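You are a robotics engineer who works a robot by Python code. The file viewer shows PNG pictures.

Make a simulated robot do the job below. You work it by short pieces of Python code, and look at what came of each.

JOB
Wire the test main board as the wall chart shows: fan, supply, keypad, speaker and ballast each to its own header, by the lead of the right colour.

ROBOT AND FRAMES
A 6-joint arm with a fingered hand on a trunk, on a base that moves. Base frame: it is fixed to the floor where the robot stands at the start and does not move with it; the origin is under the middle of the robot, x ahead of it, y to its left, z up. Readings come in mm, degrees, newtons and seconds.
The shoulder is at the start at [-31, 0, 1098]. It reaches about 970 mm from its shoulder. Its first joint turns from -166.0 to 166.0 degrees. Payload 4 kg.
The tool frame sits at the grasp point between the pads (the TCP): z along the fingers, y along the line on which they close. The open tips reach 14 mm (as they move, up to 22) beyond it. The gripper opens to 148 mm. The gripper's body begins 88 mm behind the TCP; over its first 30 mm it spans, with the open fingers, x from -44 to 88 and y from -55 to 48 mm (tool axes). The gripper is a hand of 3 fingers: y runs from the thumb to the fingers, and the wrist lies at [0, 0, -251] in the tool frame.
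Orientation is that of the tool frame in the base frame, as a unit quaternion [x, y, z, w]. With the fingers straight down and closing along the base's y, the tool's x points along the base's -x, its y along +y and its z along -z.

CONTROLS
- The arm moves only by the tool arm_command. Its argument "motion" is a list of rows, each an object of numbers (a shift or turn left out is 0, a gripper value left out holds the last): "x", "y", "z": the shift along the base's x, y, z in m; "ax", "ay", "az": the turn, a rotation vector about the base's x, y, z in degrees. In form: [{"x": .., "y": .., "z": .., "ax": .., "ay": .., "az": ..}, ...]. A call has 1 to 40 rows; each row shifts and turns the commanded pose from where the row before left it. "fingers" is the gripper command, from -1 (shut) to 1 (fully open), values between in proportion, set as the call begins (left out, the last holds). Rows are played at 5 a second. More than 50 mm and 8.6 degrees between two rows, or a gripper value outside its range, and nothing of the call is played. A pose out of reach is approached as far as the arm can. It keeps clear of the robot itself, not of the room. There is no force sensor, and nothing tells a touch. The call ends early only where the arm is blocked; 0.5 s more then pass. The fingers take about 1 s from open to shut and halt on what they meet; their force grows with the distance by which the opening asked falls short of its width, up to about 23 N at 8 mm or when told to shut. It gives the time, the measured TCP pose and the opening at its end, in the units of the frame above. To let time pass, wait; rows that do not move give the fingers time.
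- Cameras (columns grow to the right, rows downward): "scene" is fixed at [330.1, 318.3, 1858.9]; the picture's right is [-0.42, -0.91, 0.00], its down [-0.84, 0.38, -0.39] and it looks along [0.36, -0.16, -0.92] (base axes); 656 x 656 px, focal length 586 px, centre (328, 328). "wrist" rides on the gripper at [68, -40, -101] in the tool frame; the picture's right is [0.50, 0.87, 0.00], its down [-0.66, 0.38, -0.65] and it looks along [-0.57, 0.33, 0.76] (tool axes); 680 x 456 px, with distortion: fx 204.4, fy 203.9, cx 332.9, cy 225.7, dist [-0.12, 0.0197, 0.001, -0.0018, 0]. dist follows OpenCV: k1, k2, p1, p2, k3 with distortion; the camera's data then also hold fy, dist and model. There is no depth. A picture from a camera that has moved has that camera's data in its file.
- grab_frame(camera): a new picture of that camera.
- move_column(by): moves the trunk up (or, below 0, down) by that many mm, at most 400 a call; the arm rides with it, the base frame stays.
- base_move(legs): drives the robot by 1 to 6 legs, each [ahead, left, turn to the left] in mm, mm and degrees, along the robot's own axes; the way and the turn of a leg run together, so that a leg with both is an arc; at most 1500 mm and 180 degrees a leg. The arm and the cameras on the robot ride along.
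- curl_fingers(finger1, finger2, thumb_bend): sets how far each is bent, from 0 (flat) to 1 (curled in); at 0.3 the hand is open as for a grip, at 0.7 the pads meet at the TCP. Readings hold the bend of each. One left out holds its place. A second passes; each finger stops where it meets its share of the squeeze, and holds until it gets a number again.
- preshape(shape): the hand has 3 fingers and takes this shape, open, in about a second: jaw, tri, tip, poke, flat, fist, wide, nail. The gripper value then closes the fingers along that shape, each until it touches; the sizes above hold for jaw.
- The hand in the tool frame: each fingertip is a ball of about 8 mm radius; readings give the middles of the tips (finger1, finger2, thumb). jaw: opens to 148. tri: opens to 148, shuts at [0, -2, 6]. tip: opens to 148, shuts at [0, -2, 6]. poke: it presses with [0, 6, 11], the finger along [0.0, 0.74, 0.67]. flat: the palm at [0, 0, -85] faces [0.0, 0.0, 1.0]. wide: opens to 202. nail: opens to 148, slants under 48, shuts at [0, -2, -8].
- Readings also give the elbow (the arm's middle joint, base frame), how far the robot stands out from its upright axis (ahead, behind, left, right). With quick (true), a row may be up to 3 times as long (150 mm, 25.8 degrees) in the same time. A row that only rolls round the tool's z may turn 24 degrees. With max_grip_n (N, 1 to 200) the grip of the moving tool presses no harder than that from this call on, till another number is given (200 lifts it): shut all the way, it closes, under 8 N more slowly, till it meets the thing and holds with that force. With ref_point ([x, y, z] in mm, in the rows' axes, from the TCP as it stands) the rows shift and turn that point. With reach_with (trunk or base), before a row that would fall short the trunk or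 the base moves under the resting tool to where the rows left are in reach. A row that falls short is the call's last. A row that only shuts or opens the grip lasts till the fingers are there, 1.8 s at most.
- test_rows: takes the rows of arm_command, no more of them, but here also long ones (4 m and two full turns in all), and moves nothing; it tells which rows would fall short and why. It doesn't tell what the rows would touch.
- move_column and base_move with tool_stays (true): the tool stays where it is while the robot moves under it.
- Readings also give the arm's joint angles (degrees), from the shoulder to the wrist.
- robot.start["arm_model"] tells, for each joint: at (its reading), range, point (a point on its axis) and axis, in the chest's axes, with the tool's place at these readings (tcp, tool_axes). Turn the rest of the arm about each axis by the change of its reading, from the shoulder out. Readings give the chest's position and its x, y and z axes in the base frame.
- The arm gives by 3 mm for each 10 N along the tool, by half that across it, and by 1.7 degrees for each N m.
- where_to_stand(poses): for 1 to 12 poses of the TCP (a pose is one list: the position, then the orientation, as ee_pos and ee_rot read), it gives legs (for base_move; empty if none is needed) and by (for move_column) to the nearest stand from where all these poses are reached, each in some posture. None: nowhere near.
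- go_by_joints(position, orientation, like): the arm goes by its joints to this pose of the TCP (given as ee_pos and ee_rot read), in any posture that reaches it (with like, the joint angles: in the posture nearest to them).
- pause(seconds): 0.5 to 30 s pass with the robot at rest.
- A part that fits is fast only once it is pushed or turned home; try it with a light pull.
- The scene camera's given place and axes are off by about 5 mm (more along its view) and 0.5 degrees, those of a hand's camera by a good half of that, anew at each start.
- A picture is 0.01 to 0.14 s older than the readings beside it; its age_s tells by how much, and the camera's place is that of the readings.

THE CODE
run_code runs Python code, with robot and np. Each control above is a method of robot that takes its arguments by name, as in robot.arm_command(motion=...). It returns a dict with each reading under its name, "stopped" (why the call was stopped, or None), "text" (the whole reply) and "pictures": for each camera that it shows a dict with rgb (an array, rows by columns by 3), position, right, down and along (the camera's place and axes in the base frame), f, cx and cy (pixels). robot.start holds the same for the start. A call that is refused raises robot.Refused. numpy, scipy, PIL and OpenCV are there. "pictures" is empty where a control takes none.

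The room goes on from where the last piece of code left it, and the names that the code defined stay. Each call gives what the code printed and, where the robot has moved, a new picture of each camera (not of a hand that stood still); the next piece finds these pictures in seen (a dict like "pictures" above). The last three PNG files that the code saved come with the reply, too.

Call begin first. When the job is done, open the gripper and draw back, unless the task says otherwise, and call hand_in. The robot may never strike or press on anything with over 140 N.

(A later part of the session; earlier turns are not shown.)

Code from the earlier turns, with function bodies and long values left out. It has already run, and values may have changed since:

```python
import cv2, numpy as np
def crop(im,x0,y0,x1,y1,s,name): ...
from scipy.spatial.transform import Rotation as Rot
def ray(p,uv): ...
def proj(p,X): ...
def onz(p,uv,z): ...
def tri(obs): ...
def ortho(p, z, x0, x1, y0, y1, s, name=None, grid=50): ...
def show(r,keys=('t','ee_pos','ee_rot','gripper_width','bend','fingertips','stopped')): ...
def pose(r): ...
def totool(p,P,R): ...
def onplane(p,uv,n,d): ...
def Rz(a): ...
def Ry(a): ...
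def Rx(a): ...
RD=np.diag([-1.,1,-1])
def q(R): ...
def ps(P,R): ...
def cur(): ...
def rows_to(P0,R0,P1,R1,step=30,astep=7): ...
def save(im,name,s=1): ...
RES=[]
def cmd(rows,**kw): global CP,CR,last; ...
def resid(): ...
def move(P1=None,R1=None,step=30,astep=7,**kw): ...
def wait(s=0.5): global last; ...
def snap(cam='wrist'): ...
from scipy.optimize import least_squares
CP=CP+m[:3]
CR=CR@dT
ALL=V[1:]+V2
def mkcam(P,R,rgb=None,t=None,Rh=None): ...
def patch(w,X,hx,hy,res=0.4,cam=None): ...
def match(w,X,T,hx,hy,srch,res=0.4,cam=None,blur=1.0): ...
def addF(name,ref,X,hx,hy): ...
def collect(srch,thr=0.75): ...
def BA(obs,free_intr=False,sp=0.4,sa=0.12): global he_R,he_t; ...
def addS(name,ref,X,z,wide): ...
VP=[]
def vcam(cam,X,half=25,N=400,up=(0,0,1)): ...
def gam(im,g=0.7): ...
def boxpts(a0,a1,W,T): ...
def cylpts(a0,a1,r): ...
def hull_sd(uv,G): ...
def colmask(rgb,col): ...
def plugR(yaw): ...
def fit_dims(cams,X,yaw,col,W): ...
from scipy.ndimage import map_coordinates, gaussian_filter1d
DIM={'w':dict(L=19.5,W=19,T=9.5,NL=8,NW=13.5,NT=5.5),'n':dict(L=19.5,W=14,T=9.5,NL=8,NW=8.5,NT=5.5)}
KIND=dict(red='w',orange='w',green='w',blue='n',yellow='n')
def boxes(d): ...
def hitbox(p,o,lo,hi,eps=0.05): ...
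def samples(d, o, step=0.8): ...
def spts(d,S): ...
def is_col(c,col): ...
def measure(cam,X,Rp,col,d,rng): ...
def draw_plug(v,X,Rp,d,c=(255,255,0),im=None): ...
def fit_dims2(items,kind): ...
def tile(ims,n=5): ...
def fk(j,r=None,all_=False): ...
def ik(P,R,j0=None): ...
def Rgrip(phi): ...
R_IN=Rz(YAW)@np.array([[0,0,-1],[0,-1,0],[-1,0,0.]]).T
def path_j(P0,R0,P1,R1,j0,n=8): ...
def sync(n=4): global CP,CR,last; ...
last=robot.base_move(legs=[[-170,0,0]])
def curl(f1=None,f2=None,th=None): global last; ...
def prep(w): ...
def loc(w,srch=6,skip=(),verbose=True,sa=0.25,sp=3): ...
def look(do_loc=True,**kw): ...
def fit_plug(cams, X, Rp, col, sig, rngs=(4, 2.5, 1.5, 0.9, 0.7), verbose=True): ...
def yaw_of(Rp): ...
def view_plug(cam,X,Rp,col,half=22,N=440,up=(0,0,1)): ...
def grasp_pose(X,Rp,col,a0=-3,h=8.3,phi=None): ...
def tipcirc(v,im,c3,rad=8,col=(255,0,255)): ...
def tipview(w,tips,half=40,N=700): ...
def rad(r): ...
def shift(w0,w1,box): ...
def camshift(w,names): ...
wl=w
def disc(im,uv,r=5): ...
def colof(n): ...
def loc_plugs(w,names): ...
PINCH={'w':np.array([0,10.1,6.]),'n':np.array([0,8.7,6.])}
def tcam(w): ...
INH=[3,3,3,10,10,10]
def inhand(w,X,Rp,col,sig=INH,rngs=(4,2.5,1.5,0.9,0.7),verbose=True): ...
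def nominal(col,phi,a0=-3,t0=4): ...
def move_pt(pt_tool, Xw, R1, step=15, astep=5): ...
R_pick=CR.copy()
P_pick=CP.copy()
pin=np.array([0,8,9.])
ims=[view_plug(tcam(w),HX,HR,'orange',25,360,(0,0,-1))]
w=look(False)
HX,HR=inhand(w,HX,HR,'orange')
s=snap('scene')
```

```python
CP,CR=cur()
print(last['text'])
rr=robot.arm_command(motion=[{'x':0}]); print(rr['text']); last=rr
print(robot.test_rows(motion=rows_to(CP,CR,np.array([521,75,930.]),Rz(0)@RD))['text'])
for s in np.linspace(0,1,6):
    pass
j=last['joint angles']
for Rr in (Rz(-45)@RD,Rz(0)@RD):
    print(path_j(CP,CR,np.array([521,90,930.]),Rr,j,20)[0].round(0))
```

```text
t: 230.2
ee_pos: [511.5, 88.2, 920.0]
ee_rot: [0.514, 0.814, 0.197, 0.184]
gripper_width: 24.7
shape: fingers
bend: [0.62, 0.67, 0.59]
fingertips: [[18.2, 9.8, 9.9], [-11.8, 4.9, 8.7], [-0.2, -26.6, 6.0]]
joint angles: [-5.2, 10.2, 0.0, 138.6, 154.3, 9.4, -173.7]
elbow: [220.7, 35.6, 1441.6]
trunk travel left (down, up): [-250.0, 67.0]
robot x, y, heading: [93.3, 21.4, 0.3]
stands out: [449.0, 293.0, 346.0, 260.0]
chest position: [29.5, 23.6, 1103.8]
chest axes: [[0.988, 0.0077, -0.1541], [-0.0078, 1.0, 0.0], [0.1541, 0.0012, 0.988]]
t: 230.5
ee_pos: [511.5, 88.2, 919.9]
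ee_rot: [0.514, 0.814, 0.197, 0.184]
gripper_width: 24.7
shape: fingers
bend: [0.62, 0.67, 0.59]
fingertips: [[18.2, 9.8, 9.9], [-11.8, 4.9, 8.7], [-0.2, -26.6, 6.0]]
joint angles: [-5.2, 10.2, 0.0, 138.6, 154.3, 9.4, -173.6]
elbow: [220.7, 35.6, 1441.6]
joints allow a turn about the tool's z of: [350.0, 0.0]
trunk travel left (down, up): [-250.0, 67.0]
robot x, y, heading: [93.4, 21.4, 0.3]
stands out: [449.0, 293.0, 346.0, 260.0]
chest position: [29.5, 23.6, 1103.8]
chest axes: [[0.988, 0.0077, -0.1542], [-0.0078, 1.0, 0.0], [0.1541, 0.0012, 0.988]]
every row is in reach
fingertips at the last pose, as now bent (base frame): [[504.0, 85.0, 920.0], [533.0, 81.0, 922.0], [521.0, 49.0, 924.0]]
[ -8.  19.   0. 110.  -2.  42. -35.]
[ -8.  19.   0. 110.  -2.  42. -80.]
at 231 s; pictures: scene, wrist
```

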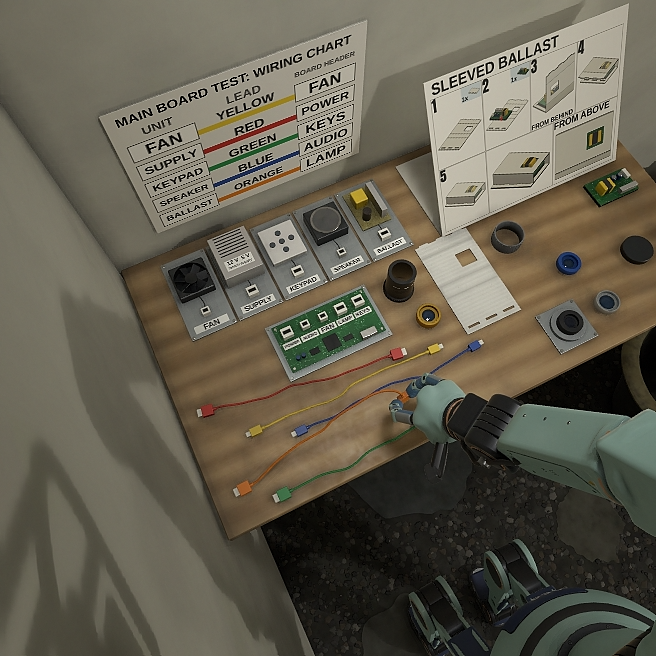

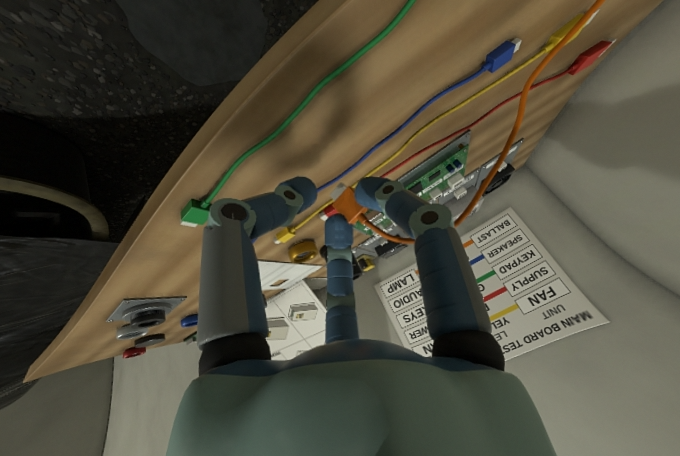

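```python
WH=[w]
def cmd(rows,test=True,**kw):
    global last,CP,CR
    rows=[{k:float(v) for k,v in w.items()} for w in rows]
    for i in range(0,len(rows),40):
        part=rows[i:i+40]
        if test and len(rows)>1:
            t=robot.test_rows(motion=part)['text']
            if 'every row is in reach' not in t: raise RuntimeError(t)
        r=robot.arm_command(motion=part,**kw); last=r
        for w in part:
            CP=CP+1000*np.array([w.get('x',0),w.get('y',0),w.get('z',0)])
            CR=Rot.from_rotvec([w.get('ax',0),w.get('ay',0),w.get('az',0)],degrees=True).as_matrix()@CR
        e=resid()
        if r['stopped'] or np.linalg.norm(e[:3])>12 or np.linalg.norm(e[3:])>4:
            CP,CR=cur(); raise RuntimeError('stopped/short: '+str(r['stopped'])+' '+str(e.round(1)))
    return r
move_pt(pin,np.array([521,85,925.]),Rz(-45)@RD,astep=3); print(last['joint angles'])
sync(3)
w=look(False); WH.append(w)
move_pt(pin,np.array([521,65,905.]),Rz(0)@RD); w=look(False); WH.append(w)
move_pt(pin,P_pick+R_pick@pin+[0,4,0],R_pick); wait(); w=look(False); WH.append(w)
print(camshift(w,['grR']),camshift(w,['redR']),last['fingertips'])
move(CP+[0,0,-28],step=5); wait(); w=look(False); WH.append(w)
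print(camshift(w,['grR']),camshift(w,['redR']),last['fingertips'])
save(tipview(w,last['fingertips'],35,500),'a.png')
```

```text
Traceback (most recent call last):
  File "code36", line 19, in <module>
    move_pt(pin,np.array([521,85,925.]),Rz(-45)@RD,astep=3); print(last['joint angles'])
    ~~~~~~~^^^^^^^^^^^^^^^^^^^^^^^^^^^^^^^^^^^^^^^^^^^^^^^^
  File "code34", line 10, in move_pt
    r=cmd(rows); e=resid(); RES.append(e)
  File "code36", line 17, in cmd
    CP,CR=cur(); raise RuntimeError('stopped/short: '+str(r['stopped'])+' '+str(e.round(1)))
                 ^^^^^^^^^^^^^^^^^^^^^^^^^^^^^^^^^^^^^^^^^^^^^^^^^^^^^^^^^^^^^^^^^^^^^^^^^^^
RuntimeError: stopped/short: None [-0.7  3.3 -3.9  4.  -9.7 -6.5]
at 233 s; pictures: scene, wrist
```

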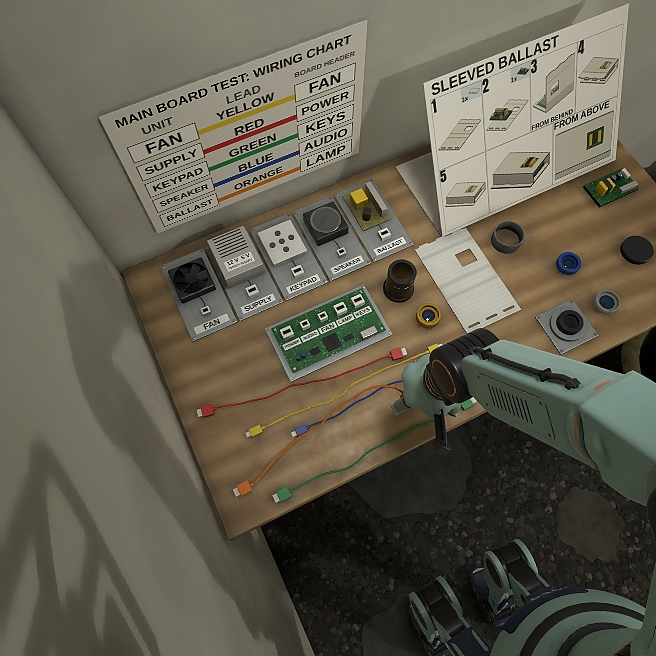

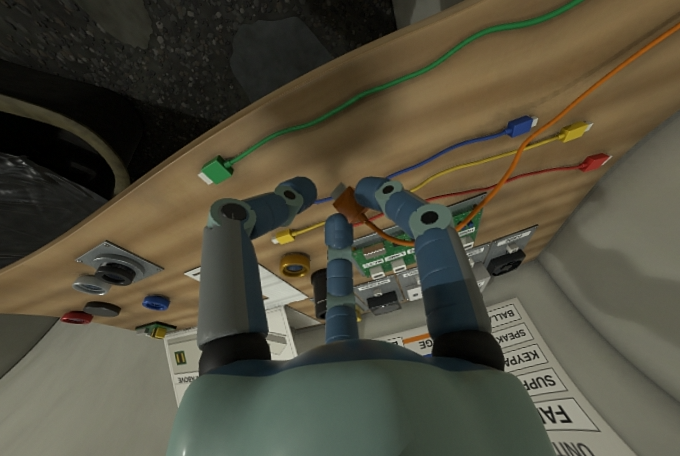

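```python
print(last['text'])
wait(); print(last['ee_pos'],last['ee_rot'],last['joint angles'])
sync(3)
w=look(False); WH.append(w)
move_pt(pin,np.array([521,65,905.]),Rz(0)@RD); w=look(False); WH.append(w)
move_pt(pin,P_pick+R_pick@pin+[0,4,0],R_pick); wait(); w=look(False); WH.append(w)
print(resid().round(1),camshift(w,['grR']),camshift(w,['redR']),last['fingertips'])
```

```text
t: 233.5
ee_pos: [514.6, 82.6, 930.1]
ee_rot: [0.433, 0.897, 0.065, 0.065]
gripper_width: 24.7
shape: fingers
bend: [0.62, 0.67, 0.59]
fingertips: [[18.2, 9.8, 9.9], [-11.2, 4.9, 6.6], [-0.2, -26.6, 6.0]]
joint angles: [-5.6, 13.3, 0.0, 121.5, 3.5, 26.2, -35.6]
elbow: [237.1, 39.3, 1433.5]
joints allow a turn about the tool's z of: [210.0, -130.0]
trunk travel left (down, up): [-250.0, 67.0]
robot x, y, heading: [93.4, 21.4, 0.3]
stands out: [469.0, 292.0, 346.0, 260.0]
chest position: [29.8, 23.6, 1104.1]
chest axes: [[0.988, 0.0078, -0.1541], [-0.0078, 1.0, 0.0], [0.1541, 0.0012, 0.9881]]
[514.5, 82.6, 930.1] [0.433, 0.897, 0.065, 0.065] [-5.6, 13.3, 0.0, 121.5, 3.5, 26.1, -35.5]
sync [514.9  81.5 928.8] [0.6 0.7 1. ]
[ 0.1 -0.8 -1.9  0.1 -0.1  0. ] [-0.43  2.08  3.61] [ 2.97 -1.29 -2.72] [[8.4, 7.3, 7.3], [-14.8, 13.3, 8.4], [-0.2, -26.6, 6.0]]
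at 243 s; pictures: scene, wrist
```

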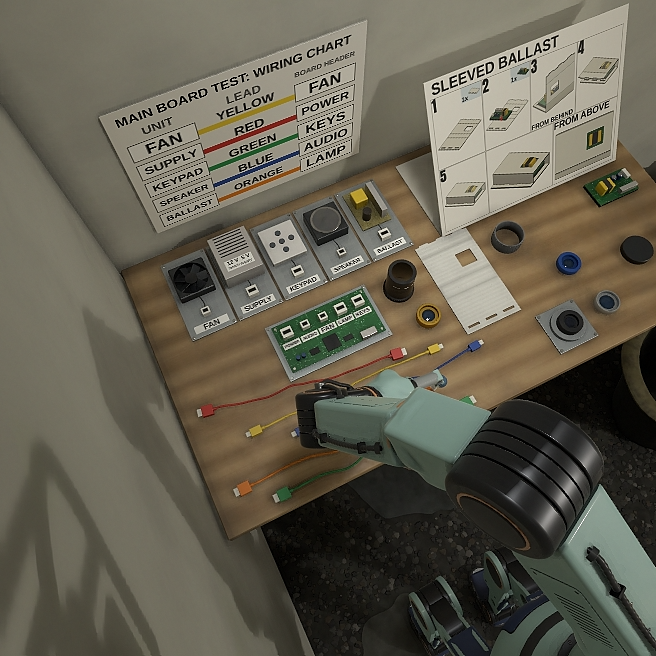

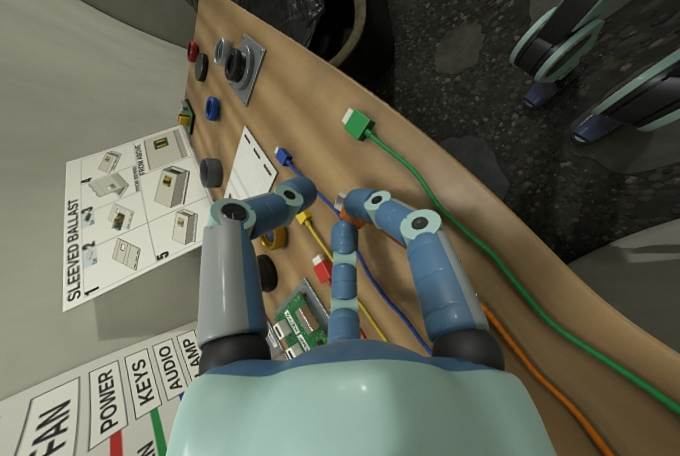

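```python
w=look(False); WH.append(w)
save(tile([tipview(x,[],30,450) for x in WH]+[tipview(w,last['fingertips'],30,450)],3),'a.png')
for x in WH: print(x['tips'])
s=snap('scene'); crop(s['rgb'],340,330,480,440,8,'b.png')
```

```text
[[18.2, 9.8, 9.9], [-11.8, 4.9, 8.7], [-0.2, -26.6, 6.0]]
[[18.2, 9.8, 9.9], [-11.2, 4.9, 6.6], [-0.2, -26.6, 6.0]]
[[18.2, 9.8, 9.9], [-11.2, 4.9, 6.6], [-0.2, -26.6, 6.0]]
[[8.4, 7.3, 7.3], [-14.8, 13.3, 8.4], [-0.2, -26.6, 6.0]]
[[8.4, 7.3, 7.3], [-14.8, 13.3, 8.4], [-0.2, -26.6, 6.0]]
at 243 s; pictures: a.png, b.png
```

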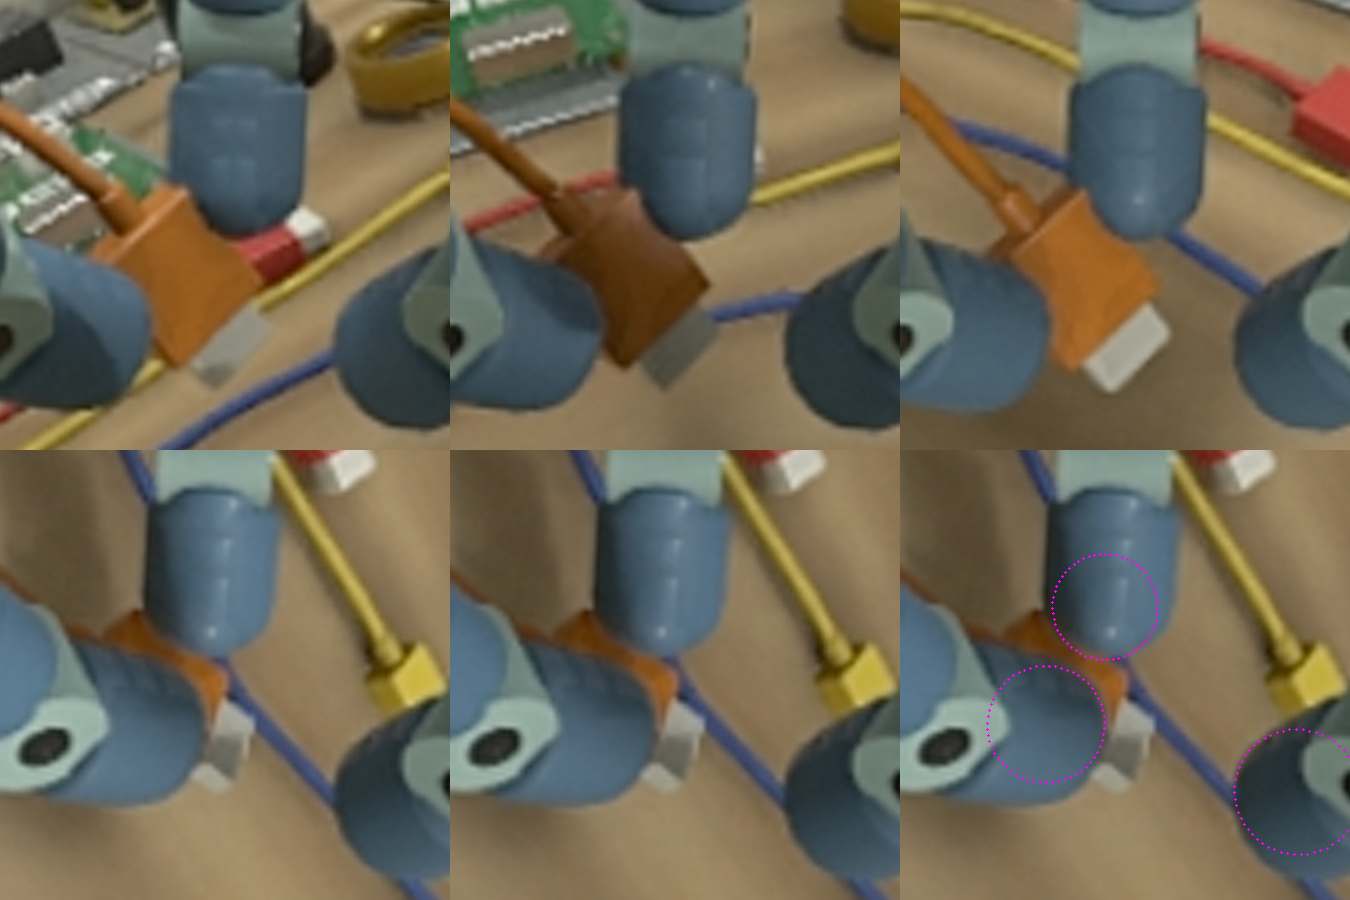

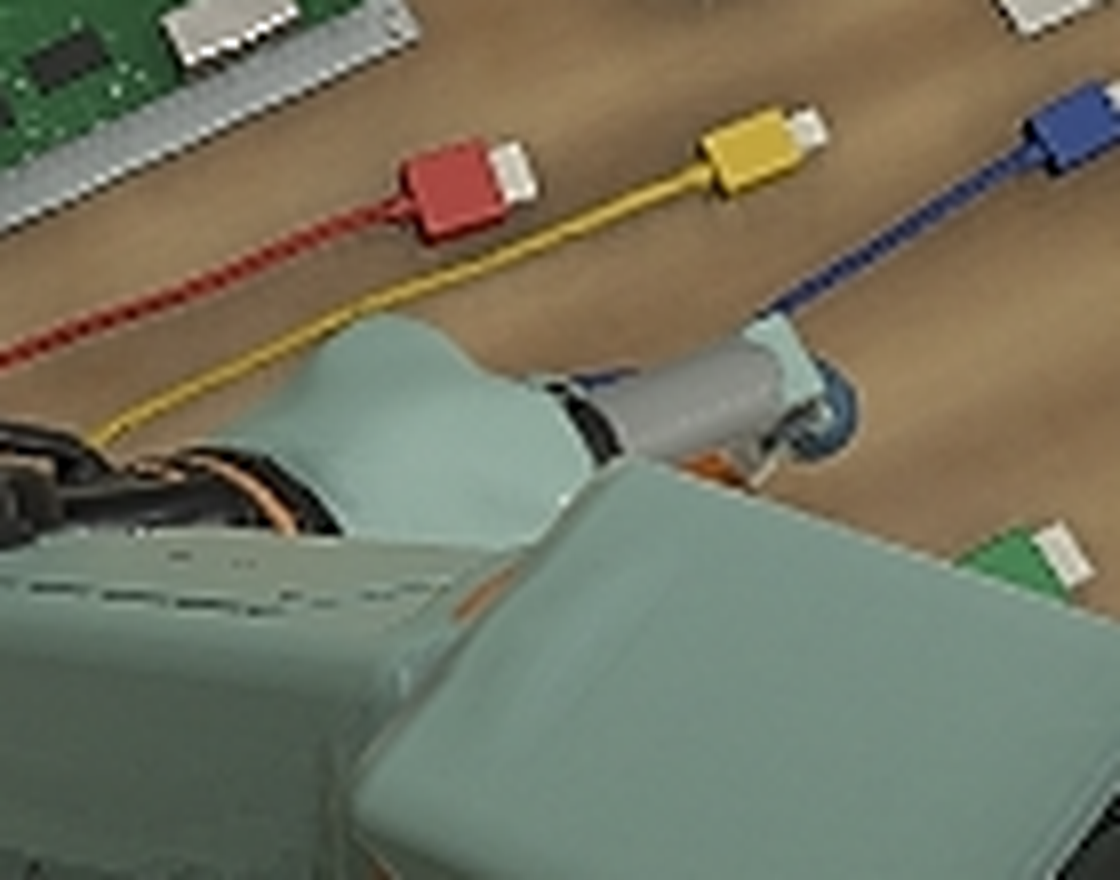

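```python
move(CP+[0,0,-22],step=5); wait(); w=look(False); ims=[tipview(w,[],35,450)]; print(last['fingertips'])
curl(0.66,0.66); wait(); w=look(False); ims.append(tipview(w,[],35,450)); print(last['fingertips'])
curl(0.60,0.60); wait(); w=look(False); ims.append(tipview(w,[],35,450)); print(last['fingertips'])
save(np.hstack(ims),'a.png')
```

```text
[[7.3, 4.6, 6.1], [-14.8, 13.3, 8.4], [-0.2, -26.6, 6.0]]
[[12.8, 8.7, 5.7], [-12.8, 6.0, 6.5], [-0.2, -26.6, 6.0]]
[[22.9, 13.2, 6.6], [-22.2, 13.9, 5.7], [-0.2, -26.6, 6.0]]
at 248 s; pictures: scene, wrist, a.png
```

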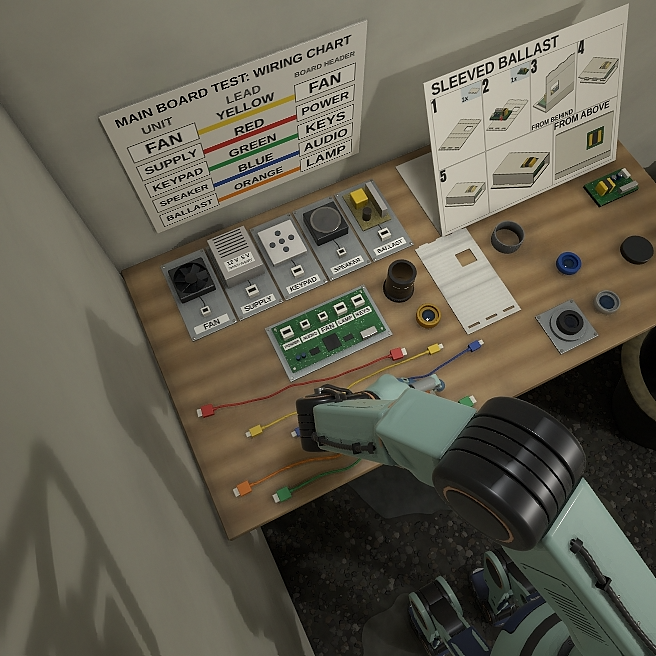

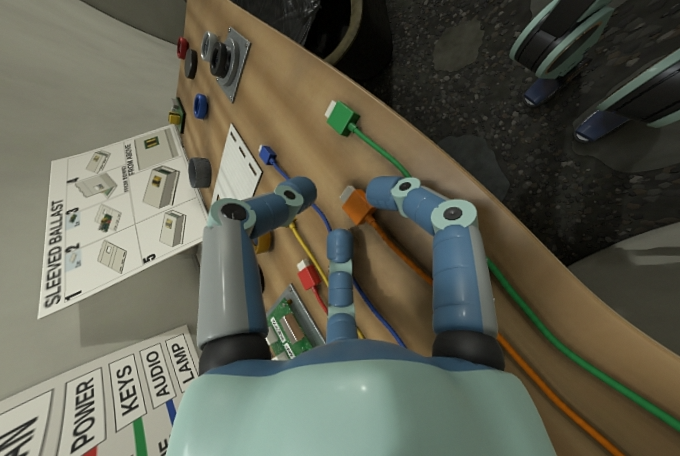

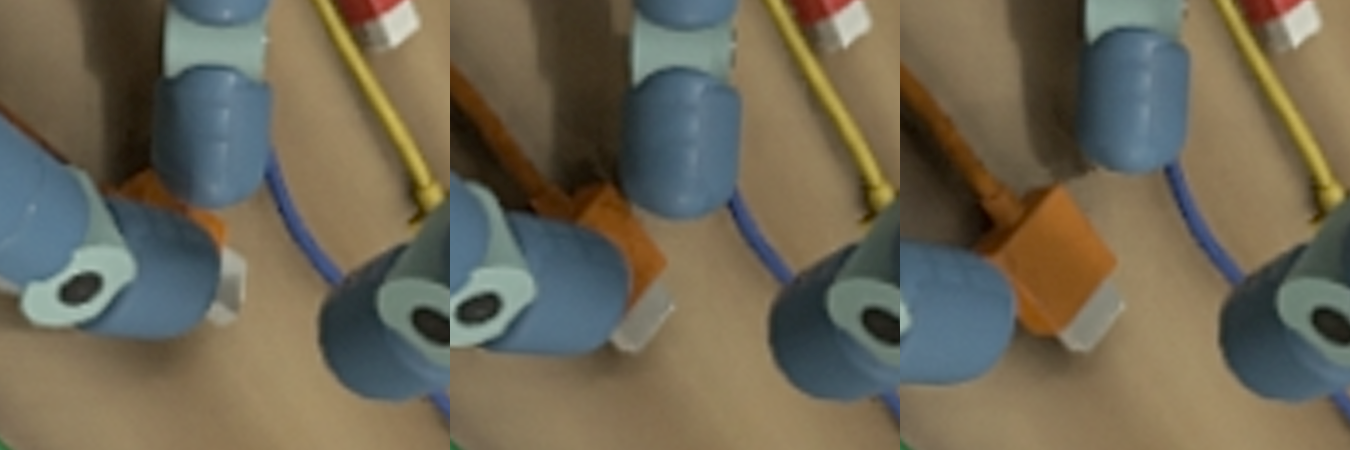

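```python
RHO=[0.8,0.5]
DIM['w']=dict(L=20,W=19,T=10,NL=8,NW=13.2,NT=5.2); DIM['n']=dict(L=20,W=14,T=10,NL=8,NW=8.2,NT=5.2)
def spts(d,S,o=None):
    B=boxes(d); bi=S[:,0].astype(int); lo=np.array([b[0] for b in B])[bi];hi=np.array([b[1] for b in B])[bi]
    p=lo+(hi-lo)*S[:,1:4]
    if o is None: return p
    e=np.eye(3)[S[:,4].astype(int)]; sg=(2*S[:,1:4]-1)*(1-e); rho=np.array(RHO)[bi][:,None]
    ps_=p-rho*sg; m=np.cross(e,o-ps_); m/=np.linalg.norm(m,axis=1,keepdims=True); m*=np.sign((m*sg).sum(1))[:,None]
    m=np.where(S[:,5:6]>0,m,sg/np.sqrt(2))
    return ps_+rho*m
def is_finger(c):
    s=c.sum(-1)+1e-3; return ((c[...,2]-c[...,0])/s>0.07)&((c[...,2]-c[...,1])/s<0.115)&(c[...,1]>c[...,0]*1.15)
def is_col(c,col):
    c=np.asarray(c,float); s=c.sum(-1)+1e-3; r,g,b=c[...,0]/s,c[...,1]/s,c[...,2]/s
    if col=='white': return (r-b<0.075)&(abs(g-r)<0.025)&(r>b-0.02)&(s>120)
    return {'red':r-g>0.17,'orange':(r-b>0.3)&(r-g>0.17),'green':(g-r>0.15)&(g-b>0.08),'blue':(b-g>0.115),'yellow':(g-b>0.2)&(r-g<0.11)}[col]
def measure(cam,X,Rp,col,d,rng):
    o=Rp.T@(np.array(cam['position'])-X); S=samples(d,o); S=S[(S[:,5]>0)|(S[:,0]==0)]
    p=spts(d,S,o); uv=proj(cam,p@Rp.T+X); e=np.eye(3)[S[:,4].astype(int)]
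    tv=proj(cam,(p+0.5*e)@Rp.T+X)-uv; tl=np.linalg.norm(tv,axis=1); tv/=tl[:,None]; n=np.stack([tv[:,1],-tv[:,0]],1)
    B=boxes(d); cen=np.array([(B[int(b)][0]+B[int(b)][1])/2 for b in S[:,0]]); cen=cen+e*((p-cen)*e).sum(1,keepdims=True)
    n*=np.sign(((uv-proj(cam,cen@Rp.T+X))*n).sum(1)+1e-9)[:,None]
    pxmm=cam['f']/np.linalg.norm(o); st=0.2; K=int((rng*pxmm+2.2)/st); s=np.arange(-K,K+1)*st
    Q=uv[:,None,:]+n[:,None,:]*s[None,:,None]; img=cam['rgb'].astype(np.float32)
    prof=np.stack([sum(map_coordinates(img[...,c],[Q[...,1]+k*tv[:,1:2],Q[...,0]+k*tv[:,0:1]],order=1,cval=0) for k in(-0.7,0,0.7))/3 for c in range(3)],-1)
    dp=gaussian_filter1d(prof,2.5,axis=1,order=1)/st; g=np.linalg.norm(dp,axis=2)
    res=[];m=9
    for k in range(len(S)):
        if not(3<uv[k,0]<cam['rgb'].shape[1]-4 and 3<uv[k,1]<cam['rgb'].shape[0]-4): continue
        c=col if S[k,0]==0 else 'white'; ok=is_col(prof[k],c); best=None; sil=S[k,5]>0
        for i in range(m,len(s)-m):
            if not(g[k,i]>=g[k,i-1] and g[k,i]>g[k,i+1] and g[k,i]>(4.5 if sil else 3.5) and ok[i-m]): continue
            ci,co=prof[k,i-m],prof[k,i+m]
            if sil:
                if ok[i+m] or is_finger(co): continue
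            else:
                if not(ok[i+m] and ok[i]) or abs(co.sum()-ci.sum())<0.1*ci.sum() or (co-ci)@dp[k,i]<0: continue
            sc=g[k,i]*np.exp(-(s[i]/(rng*pxmm))**2)
            if best is None or sc>best[0]: best=(sc,s[i]+st*0.5*(g[k,i-1]-g[k,i+1])/(g[k,i-1]-2*g[k,i]+g[k,i+1]))
        if best: res.append((k,best[1]))
    if not res: return S[:0],uv[:0],n[:0],o
    k=np.array([a for a,b in res]);off=np.array([b for a,b in res])
    return S[k],uv[k]+n[k]*off[:,None],n[k],o
def fit_plug(cams,X,Rp,col,sig,rngs=(4,2.5,1.5,0.9,0.7),verbose=True,start=None,extra=None):
    global LASTFIT
    if isinstance(cams,dict): cams=[cams]
    d=DIM[KIND[col]]; x=np.zeros(6); sig=np.array(sig,float)
    if start is not None: x=np.r_[Rp.T@(start[0]-X),Rot.from_matrix(Rp.T@start[1]).as_rotvec(degrees=True)]
    mk=lambda x:(X+Rp@x[:3],Rp@Rot.from_rotvec(x[3:],degrees=True).as_matrix())
    for rng in rngs:
        Xc,Rc=mk(x); M=[measure(c,Xc,Rc,col,d,rng) for c in cams]; PP=[spts(d,m[0],m[3]) if len(m[0]) else None for m in M]
        sc=0.3*max(1,rng*1.2)
        def raw(x):
            Xc,Rc=mk(x); return np.concatenate([np.zeros(0)]+[((proj(c,p@Rc.T+Xc)-m[1])*m[2]).sum(1) for c,m,p in zip(cams,M,PP) if p is not None])
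        def fun(x):
            e=raw(x)/sc; e=np.sign(e)*np.sqrt(np.log1p(e*e))
            return np.r_[e*0.5,x/sig,extra(*mk(x)) if extra else []]
        s=least_squares(fun,x); x=s.x
    e=raw(x); n=len(e); LASTFIT=dict(n=n,inl=int((np.abs(e)<0.4).sum()),x=x,M=M,cost=s.cost)
    if verbose: print('plug fit',x.round(2),'n',n,'inl',LASTFIT['inl'],'med px %.2f'%(np.median(np.abs(e)) if n else -1))
    return mk(x)
def draw_plug(v,X,Rp,d,c=(255,255,0),im=None):
    im=v['rgb'].copy() if im is None else im
    o=Rp.T@(np.array(v['position'])-X); S=samples(d,o,0.7)
    for u in proj(v,spts(d,S,o)@Rp.T+X): cv2.circle(im,(int(round(u[0]*4)),int(round(u[1]*4))),3,c,-1,cv2.LINE_AA,2)
    return im
TZ=850.4
items=[(w['cam'],[519,49,855.4],-88,'orange'),(w['cam'],[482,-14,855.4],-88,'green'),(w['cam'],[612,56,855.4],-97,'red'),(wl['cam'],[521,46,855.4],-88,'orange'),(wl['cam'],[482,-14,855.4],-88,'green'),(VP[1]['cam'],[505,396,855.4],92,'orange'),(VP[2]['cam'],[505,396,855.4],92,'orange'),(VP[1]['cam'],[470,336,855.4],92,'green'),(VP[4]['cam'],[555,271,855.4],92,'blue'),(VP[0]['cam'],[556,271,855.4],92,'blue')]
ims=[];FL=[]
for c,X,yaw,col in items:
    X,Rp=fit_plug(c,np.array(X,float),Rz(yaw),col,[5,5,1,0.1,0.1,10],verbose=False); FL.append((c,X,Rp,col))
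    X2,R2=fit_plug(c,X,Rp,col,[5,5,5,10,10,10],rngs=(1,0.7,0.7))
    v=vcam(c,X,20,300); v['rgb']=gam(v['rgb']); ims.append(draw_plug(v,X,Rp,DIM[KIND[col]]))
save(tile(ims),'a.png')
```

```text
plug fit [ 0.26  0.44 -0.61 -2.46 -0.03 -0.53] n 113 inl 100 med px 0.13
plug fit [ 1.86  0.54 -1.99 -1.38 -0.91 -0.86] n 124 inl 111 med px 0.10
plug fit [ 0.22  1.38 -0.93  0.97 -0.97  0.06] n 125 inl 104 med px 0.14
plug fit [ 0.02 -0.02 -0.17 -0.44 -0.04 -0.02] n 109 inl 106 med px 0.07
plug fit [ 0.8  -0.52 -1.07  0.91 -0.9   0.79] n 127 inl 120 med px 0.13
plug fit [ 0.05  0.05 -0.33 -3.04  0.09 -0.21] n 127 inl 108 med px 0.11
plug fit [ 0.04  0.13  1.11 -3.69  2.39  0.22] n 71 inl 59 med px 0.17
plug fit [-0.77  0.46 -3.13 -4.03  1.56  0.6 ] n 112 inl 93 med px 0.14
plug fit [ 0.09 -0.13 -0.77  1.7   1.47 -0.07] n 107 inl 101 med px 0.09
plug fit [-0.72 -0.42 -1.77  0.52  0.4  -0.53] n 87 inl 69 med px 0.13
at 248 s; pictures: a.png
```

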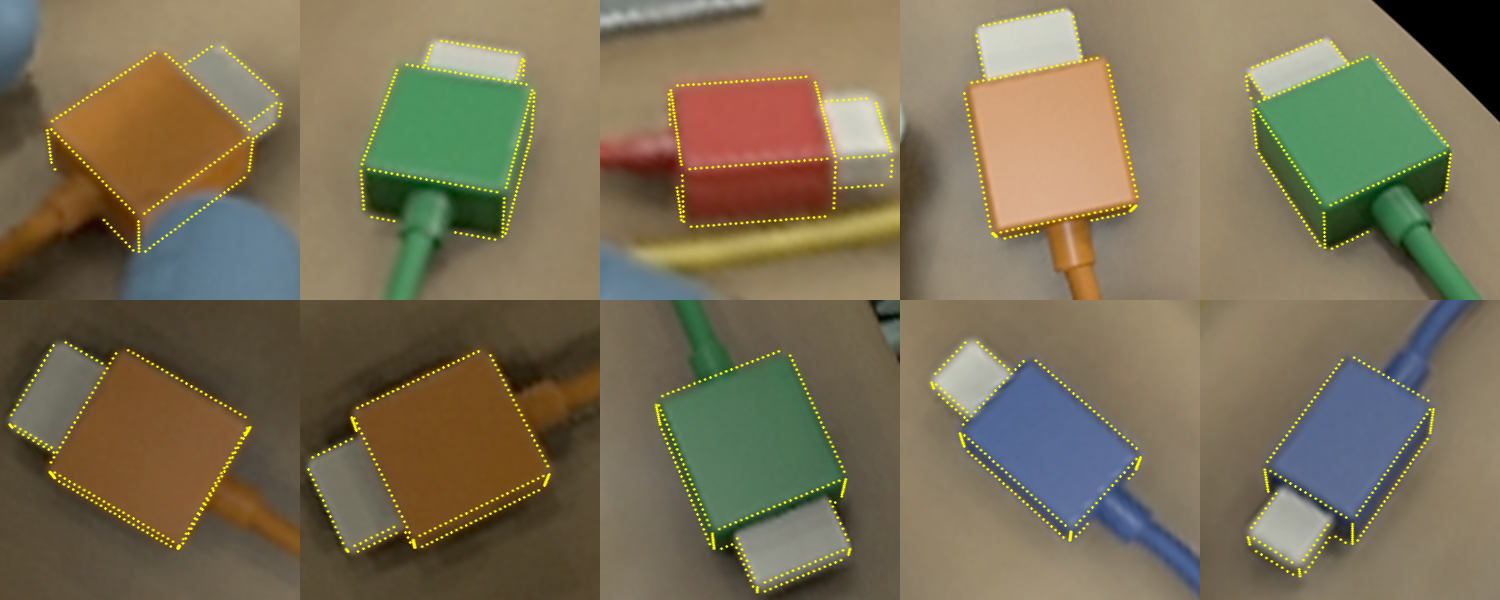

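```python
for (c,X,yaw,col) in [(ALL[5]['cam'],[613,56,855.4],-97,'red'),(ALL[17]['cam'],[593,-6,855.4],-88,'yellow'),(ALL[0]['cam'],[613,56,855.4],-97,'red'),(VP[3]['cam'],[555,271,855.4],92,'blue')]:
    X,Rp=fit_plug(c,np.array(X,float),Rz(yaw),col,[5,5,1,0.1,0.1,10],verbose=False); FL.append((c,X,Rp,col))
for it in range(2):
    Ms=[measure(c,X,Rp,col,DIM[KIND[col]],0.7) for c,X,Rp,col in FL]
    def setd(x):
        DIM['w']=dict(L=x[0],W=x[1],T=x[2],NL=x[3],NW=x[4],NT=x[5]);DIM['n']=dict(DIM['w'],W=x[1]-5,NW=x[4]-5);RHO[0]=x[6]
    def fun(x):
        setd(x);out=[]
        for i,((c,X,Rp,col),m) in enumerate(zip(FL,Ms)):
            y=x[7+4*i:11+4*i]
            out.append(((proj(c,spts(DIM[KIND[col]],m[0],m[3])@(Rz(y[3])@Rp).T+X+y[:3])-m[1])*m[2]).sum(1)/0.4); out.append([(X[2]+y[2]-855.0)/1.0])
        return np.concatenate(out)
    dd=DIM['w']; s=least_squares(fun,np.r_[[dd[k] for k in ('L','W','T','NL','NW','NT')],RHO[0],np.zeros(4*len(FL))],loss='soft_l1'); x=s.x; setd(x)
    FL=[(c,X+x[7+4*i:10+4*i],Rz(x[10+4*i])@Rp,col) for i,(c,X,Rp,col) in enumerate(FL)]
    print(x[:7].round(2),[round(f[1][2],1) for f in FL])
for c,X,Rp,col in FL: fit_plug(c,X,Rp,col,[5,5,5,10,10,10],rngs=(1,0.7,0.7))
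```

```text
[19.96 18.88  9.64  7.76 12.91  5.65  0.78] [np.float64(854.8), np.float64(854.7), np.float64(855.9), np.float64(853.4), np.float64(852.0), np.float64(853.6), np.float64(858.2), np.float64(854.6), np.float64(855.6), np.float64(854.6), np.float64(854.2), np.float64(855.4), np.float64(854.8), np.float64(855.1)]
[19.93 18.86  9.59  7.71 12.86  5.71  0.79] [np.float64(855.1), np.float64(854.8), np.float64(856.0), np.float64(853.6), np.float64(852.3), np.float64(853.9), np.float64(858.4), np.float64(854.3), np.float64(855.8), np.float64(853.7), np.float64(854.5), np.float64(855.5), np.float64(854.9), np.float64(854.7)]
plug fit [-0.06  0.04  0.07 -2.56  0.33 -0.18] n 113 inl 104 med px 0.14
plug fit [ 0.03 -0.   -0.04 -0.9  -0.05 -0.12] n 122 inl 112 med px 0.11
plug fit [ 0.15  0.82 -0.57  0.83 -0.86 -0.08] n 120 inl 106 med px 0.14
plug fit [-0.01 -0.02 -0.   -0.33 -0.54  0.02] n 105 inl 100 med px 0.07
plug fit [-0.01  0.03  0.02  0.89 -0.38  0.09] n 124 inl 117 med px 0.17
plug fit [ 0.2  -0.01 -0.43 -1.66 -2.4   0.03] n 116 inl 95 med px 0.15
plug fit [ 0.02 -0.02  0.5  -3.39 -1.07  0.48] n 71 inl 68 med px 0.13
plug fit [-0.24  0.12 -0.74 -2.7  -0.49 -0.04] n 108 inl 100 med px 0.11
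plug fit [ 0.02 -0.06 -0.32  2.41  1.33  0.11] n 104 inl 100 med px 0.08
plug fit [ 0.07  0.05  0.11  1.67 -0.04  0.3 ] n 86 inl 70 med px 0.15
plug fit [-0.06 -0.08  0.11 -2.55  0.16 -0.64] n 131 inl 123 med px 0.14
plug fit [-1.29  0.26  1.49  0.59  0.84 -0.2 ] n 74 inl 65 med px 0.10
plug fit [-0.61  0.15  1.17 -1.2   0.63 -0.48] n 134 inl 122 med px 0.11
plug fit [ 0.43  0.76  1.32 -2.14 -1.78  0.47] n 74 inl 68 med px 0.06
at 248 s; pictures: none, as the robot has not moved
```

```python
def discpos(w,uv,r=5):
    g=w['g']; u,v=int(round(uv[0])),int(round(uv[1]))
    for _ in range(3):
        p=g[v-r:v+r+1,u-r:u+r+1]; wt=np.clip((p.min()+p.max())/2-p,0,None); ys,xs=np.mgrid[-r:r+1,-r:r+1]
        c=np.array([u+(wt*xs).sum()/wt.sum(),v+(wt*ys).sum()/wt.sum()]); u,v=int(round(c[0])),int(round(c[1]))
    return c
def fshift(w0,w):
    return shift(w0,w,(384,180,406,198)),shift(w0,w,(331,240,349,270))
FLATZ=[5,5,0.8,0.15,0.15,10]
def see_flat(w,X,Rp,col,rngs=(4,2.5,1.5,0.9,0.7),verbose=True):
    X=np.r_[X[:2],854.0]
    X,Rp=fit_plug(w['cam'],X,Rz(yaw_of(Rp)),col,FLATZ,rngs,verbose)
    if verbose: print('  flat',X.round(1),round(yaw_of(Rp),1))
    return X,Rp
def gpose(X,Rp,col,tt,phi,a0=-3):
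    # tool pose that puts the pinch point tt above the plug's mid plane
    Rq=Rz(yaw_of(Rp)); Rt=Rq@Rgrip(phi).T
    return X+Rq@[a0,0,tt]-Rt@PINCH[KIND[col]],Rt
col='orange';phi=50
w=look(False); X,Rp=see_flat(w,np.array([519,49.]),Rz(-88),col)
curl(0.615,0.615)
move(*gpose(X,Rp,col,12,phi),step=5); wait(); w=look(False); X,Rp=see_flat(w,X,Rp,col,(2,1,0.7))
move(*gpose(X,Rp,col,6.5,phi),step=5); wait(); w=look(False); X,Rp=see_flat(w,X,Rp,col,(2,1,0.7))
ims=[tipview(w,[],30,400)]
curl(0.632,0.632); wait(); w0=look(False); print(last['fingertips']); X,Rp=see_flat(w0,X,Rp,col,(2,1,0.7)); ims.append(tipview(w0,[],30,400))
for i in range(5):
    move(CP+[0,0,-1]); wait(); w=look(False); s1,s2=fshift(w0,w)
    Xh,Rh=fit_plug(w['cam'],X,Rp,col,[2,2,2,3,3,3],rngs=(1.5,0.8),verbose=False)
    print(i,s1,s2,last['fingertips'][:2],LASTFIT['x'].round(1),'pinch in plug',(Rh.T@(CP+CR@PINCH['w']-Xh)).round(1)); ims.append(tipview(w,[],30,400))
    if min(np.abs(s1).max(),np.abs(s2).max())>0.5: break
save(tile(ims,4),'a.png')
```

```text
plug fit [ 3.83  0.71  0.47 -0.01 -0.    1.17] n 115 inl 96 med px 0.16
  flat [519.8  45.2 854.5] -86.8
plug fit [-1.61 -0.61  0.42 -0.   -0.    0.15] n 107 inl 91 med px 0.17
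  flat [519.1  46.8 854.4] -86.7
plug fit [0.94 0.18 0.6  0.01 0.01 0.12] n 126 inl 107 med px 0.18
  flat [519.4  45.8 854.6] -86.6
[[18.1, 11.2, 5.7], [-18.6, 10.4, 5.3], [-0.2, -26.6, 6.0]]
plug fit [ 0.15  0.34  0.25 -0.   -0.01  0.  ] n 104 inl 87 med px 0.16
  flat [519.7  45.7 854.3] -86.6
0 [0. 0.] [ 0.01 -0.  ] [[18.1, 11.2, 5.7], [-18.6, 10.4, 5.3]] [-0.1 -0.1  0.2 -0.1 -0.4 -0.9] pinch in plug [-4.  -0.4  5.5]
1 [-0.09 -0.05] [-0.02  0.06] [[17.9, 10.2, 6.1], [-18.6, 10.4, 5.3]] [-0.  -1.1  0.4  1.6  0.1 -0.3] pinch in plug [-4.1  0.7  4.2]
2 [-1.7   0.11] [-0.22  0.14] [[17.9, 10.2, 6.1], [-18.6, 10.4, 5.3]] [ 0.1 -1.  -0.1  1.1  0.1 -0.1] pinch in plug [-4.1  0.6  3.8]
3 [-3.07  0.16] [-1.09 -0.07] [[17.4, 8.7, 5.7], [-18.2, 9.3, 6.1]] [ 0.4 -0.8 -0.4  2.2  0.9  0.3] pinch in plug [-4.5  0.4  3. ]
at 257 s; pictures: scene, wrist, a.png
```

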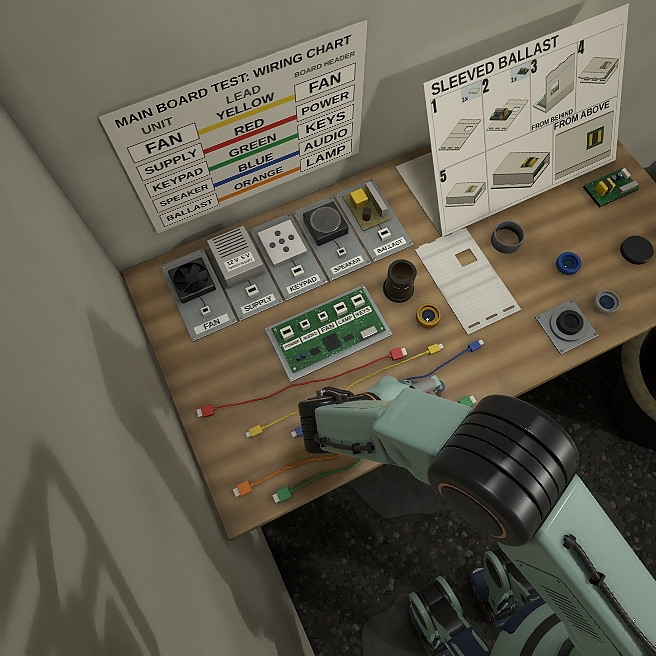

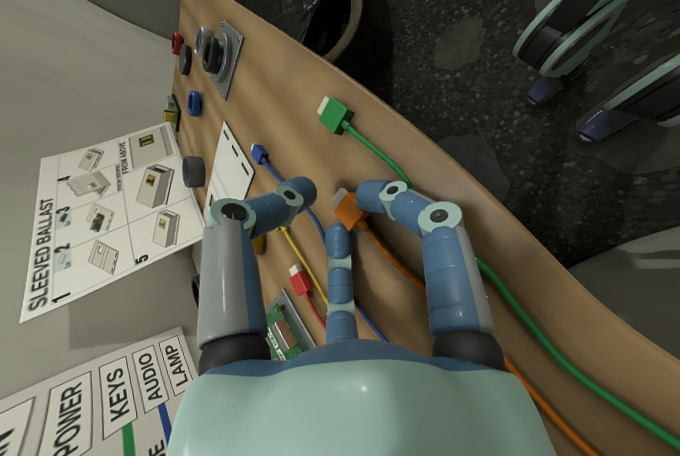

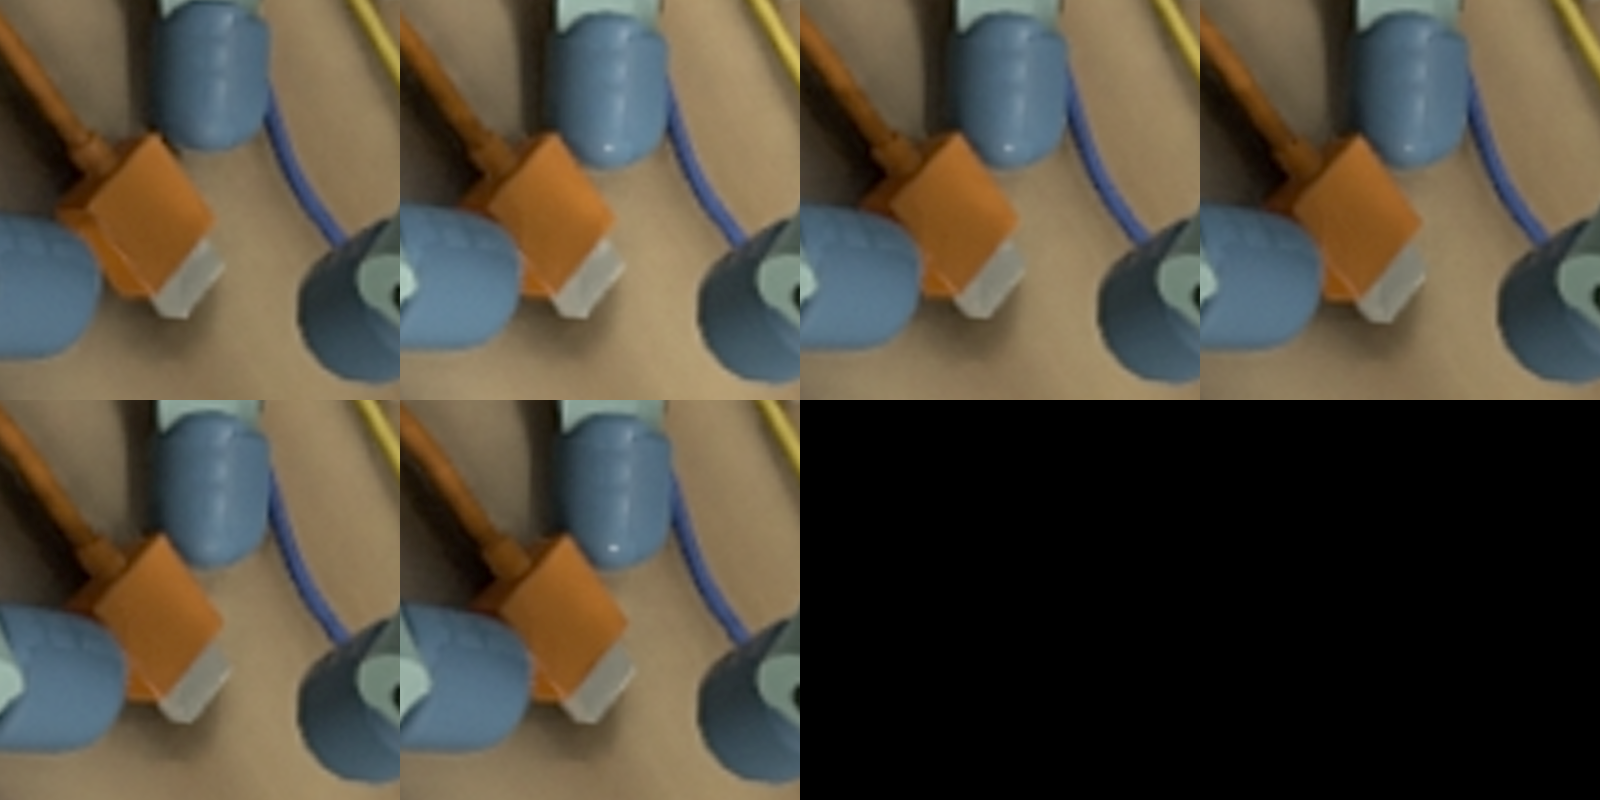

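```python
def grip_report(w,X,Rp,col,sig=[2,2,2,5,8,5],rngs=(3,1.5,0.8,0.7)):
    X2,R2=fit_plug(tcam(w),X,Rp,col,sig,rngs,verbose=False)
    tp=(np.array(w['tips'][:2])-X2)@R2
    print('X',X2.round(1),'phi %.1f'%np.degrees(np.arctan2(R2[2,0],-R2[1,0])),'w',R2[:,1].round(2),'inl',LASTFIT['inl'],'/',LASTFIT['n'],'tips in plug',tp.round(1).tolist())
    return X2,R2
HX,HR=CR.T@(Xh-CP),CR.T@Rh
HX,HR=grip_report(w,HX,HR,col); ims=[view_plug(tcam(w),HX,HR,col,25,360,(0,0,-1))]
curl(0.66,0.66); wait(1); w=look(False); print(last['bend'],last['fingertips'][:2]); HX,HR=grip_report(w,HX,HR,col); ims.append(view_plug(tcam(w),HX,HR,col,25,360,(0,0,-1)))
move(CP+[0,0,15],step=4); wait(1); w=look(False); print(last['bend'],last['fingertips'][:2]); HX,HR=grip_report(w,HX,HR,col); ims.append(view_plug(tcam(w),HX,HR,col,25,360,(0,0,-1)))
for i in range(3):
    wait(15); w=look(False); HX,HR=grip_report(w,HX,HR,col)
ims.append(view_plug(tcam(w),HX,HR,col,25,360,(0,0,-1)))
save(tile(ims,2),'a.png')
```

```text
X [ 0.3  9.5 11.4] phi 51.0 w [-1.   -0.04 -0.04] inl 92 / 99 tips in plug [[-4.1, -16.8, 5.2], [-3.8, 18.7, 2.4]]
[0.65, 0.64, 0.59] [[14.9, 7.8, 6.7], [-14.8, 6.6, 7.8]]
X [ 0.6  7.7 12.5] phi 51.0 w [-1.   -0.05 -0.02] inl 74 / 83 tips in plug [[-4.3, -14.2, 4.3], [-3.2, 15.5, 3.0]]
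[0.64, 0.64, 0.59] [[15.0, 9.2, 6.1], [-13.9, 10.0, 7.3]]
X [ 0.6  9.9 13. ] phi 51.6 w [-0.99  0.08  0.06] inl 65 / 88 tips in plug [[-5.0, -14.8, 3.4], [-4.5, 14.1, 4.9]]
X [ 0.2 10.4 13.6] phi 53.1 w [-0.99  0.08  0.06] inl 67 / 89 tips in plug [[-5.2, -15.4, 4.0], [-4.9, 13.5, 5.5]]
X [ 0.1 10.4 13.5] phi 53.8 w [-1.    0.08  0.06] inl 62 / 84 tips in plug [[-5.3, -15.3, 3.9], [-4.7, 13.6, 5.4]]
X [-0.1 10.6 14. ] phi 53.2 w [-1.    0.08  0.05] inl 67 / 86 tips in plug [[-5.6, -15.6, 4.5], [-5.0, 13.3, 5.8]]
at 307 s; pictures: scene, wrist, a.png
```

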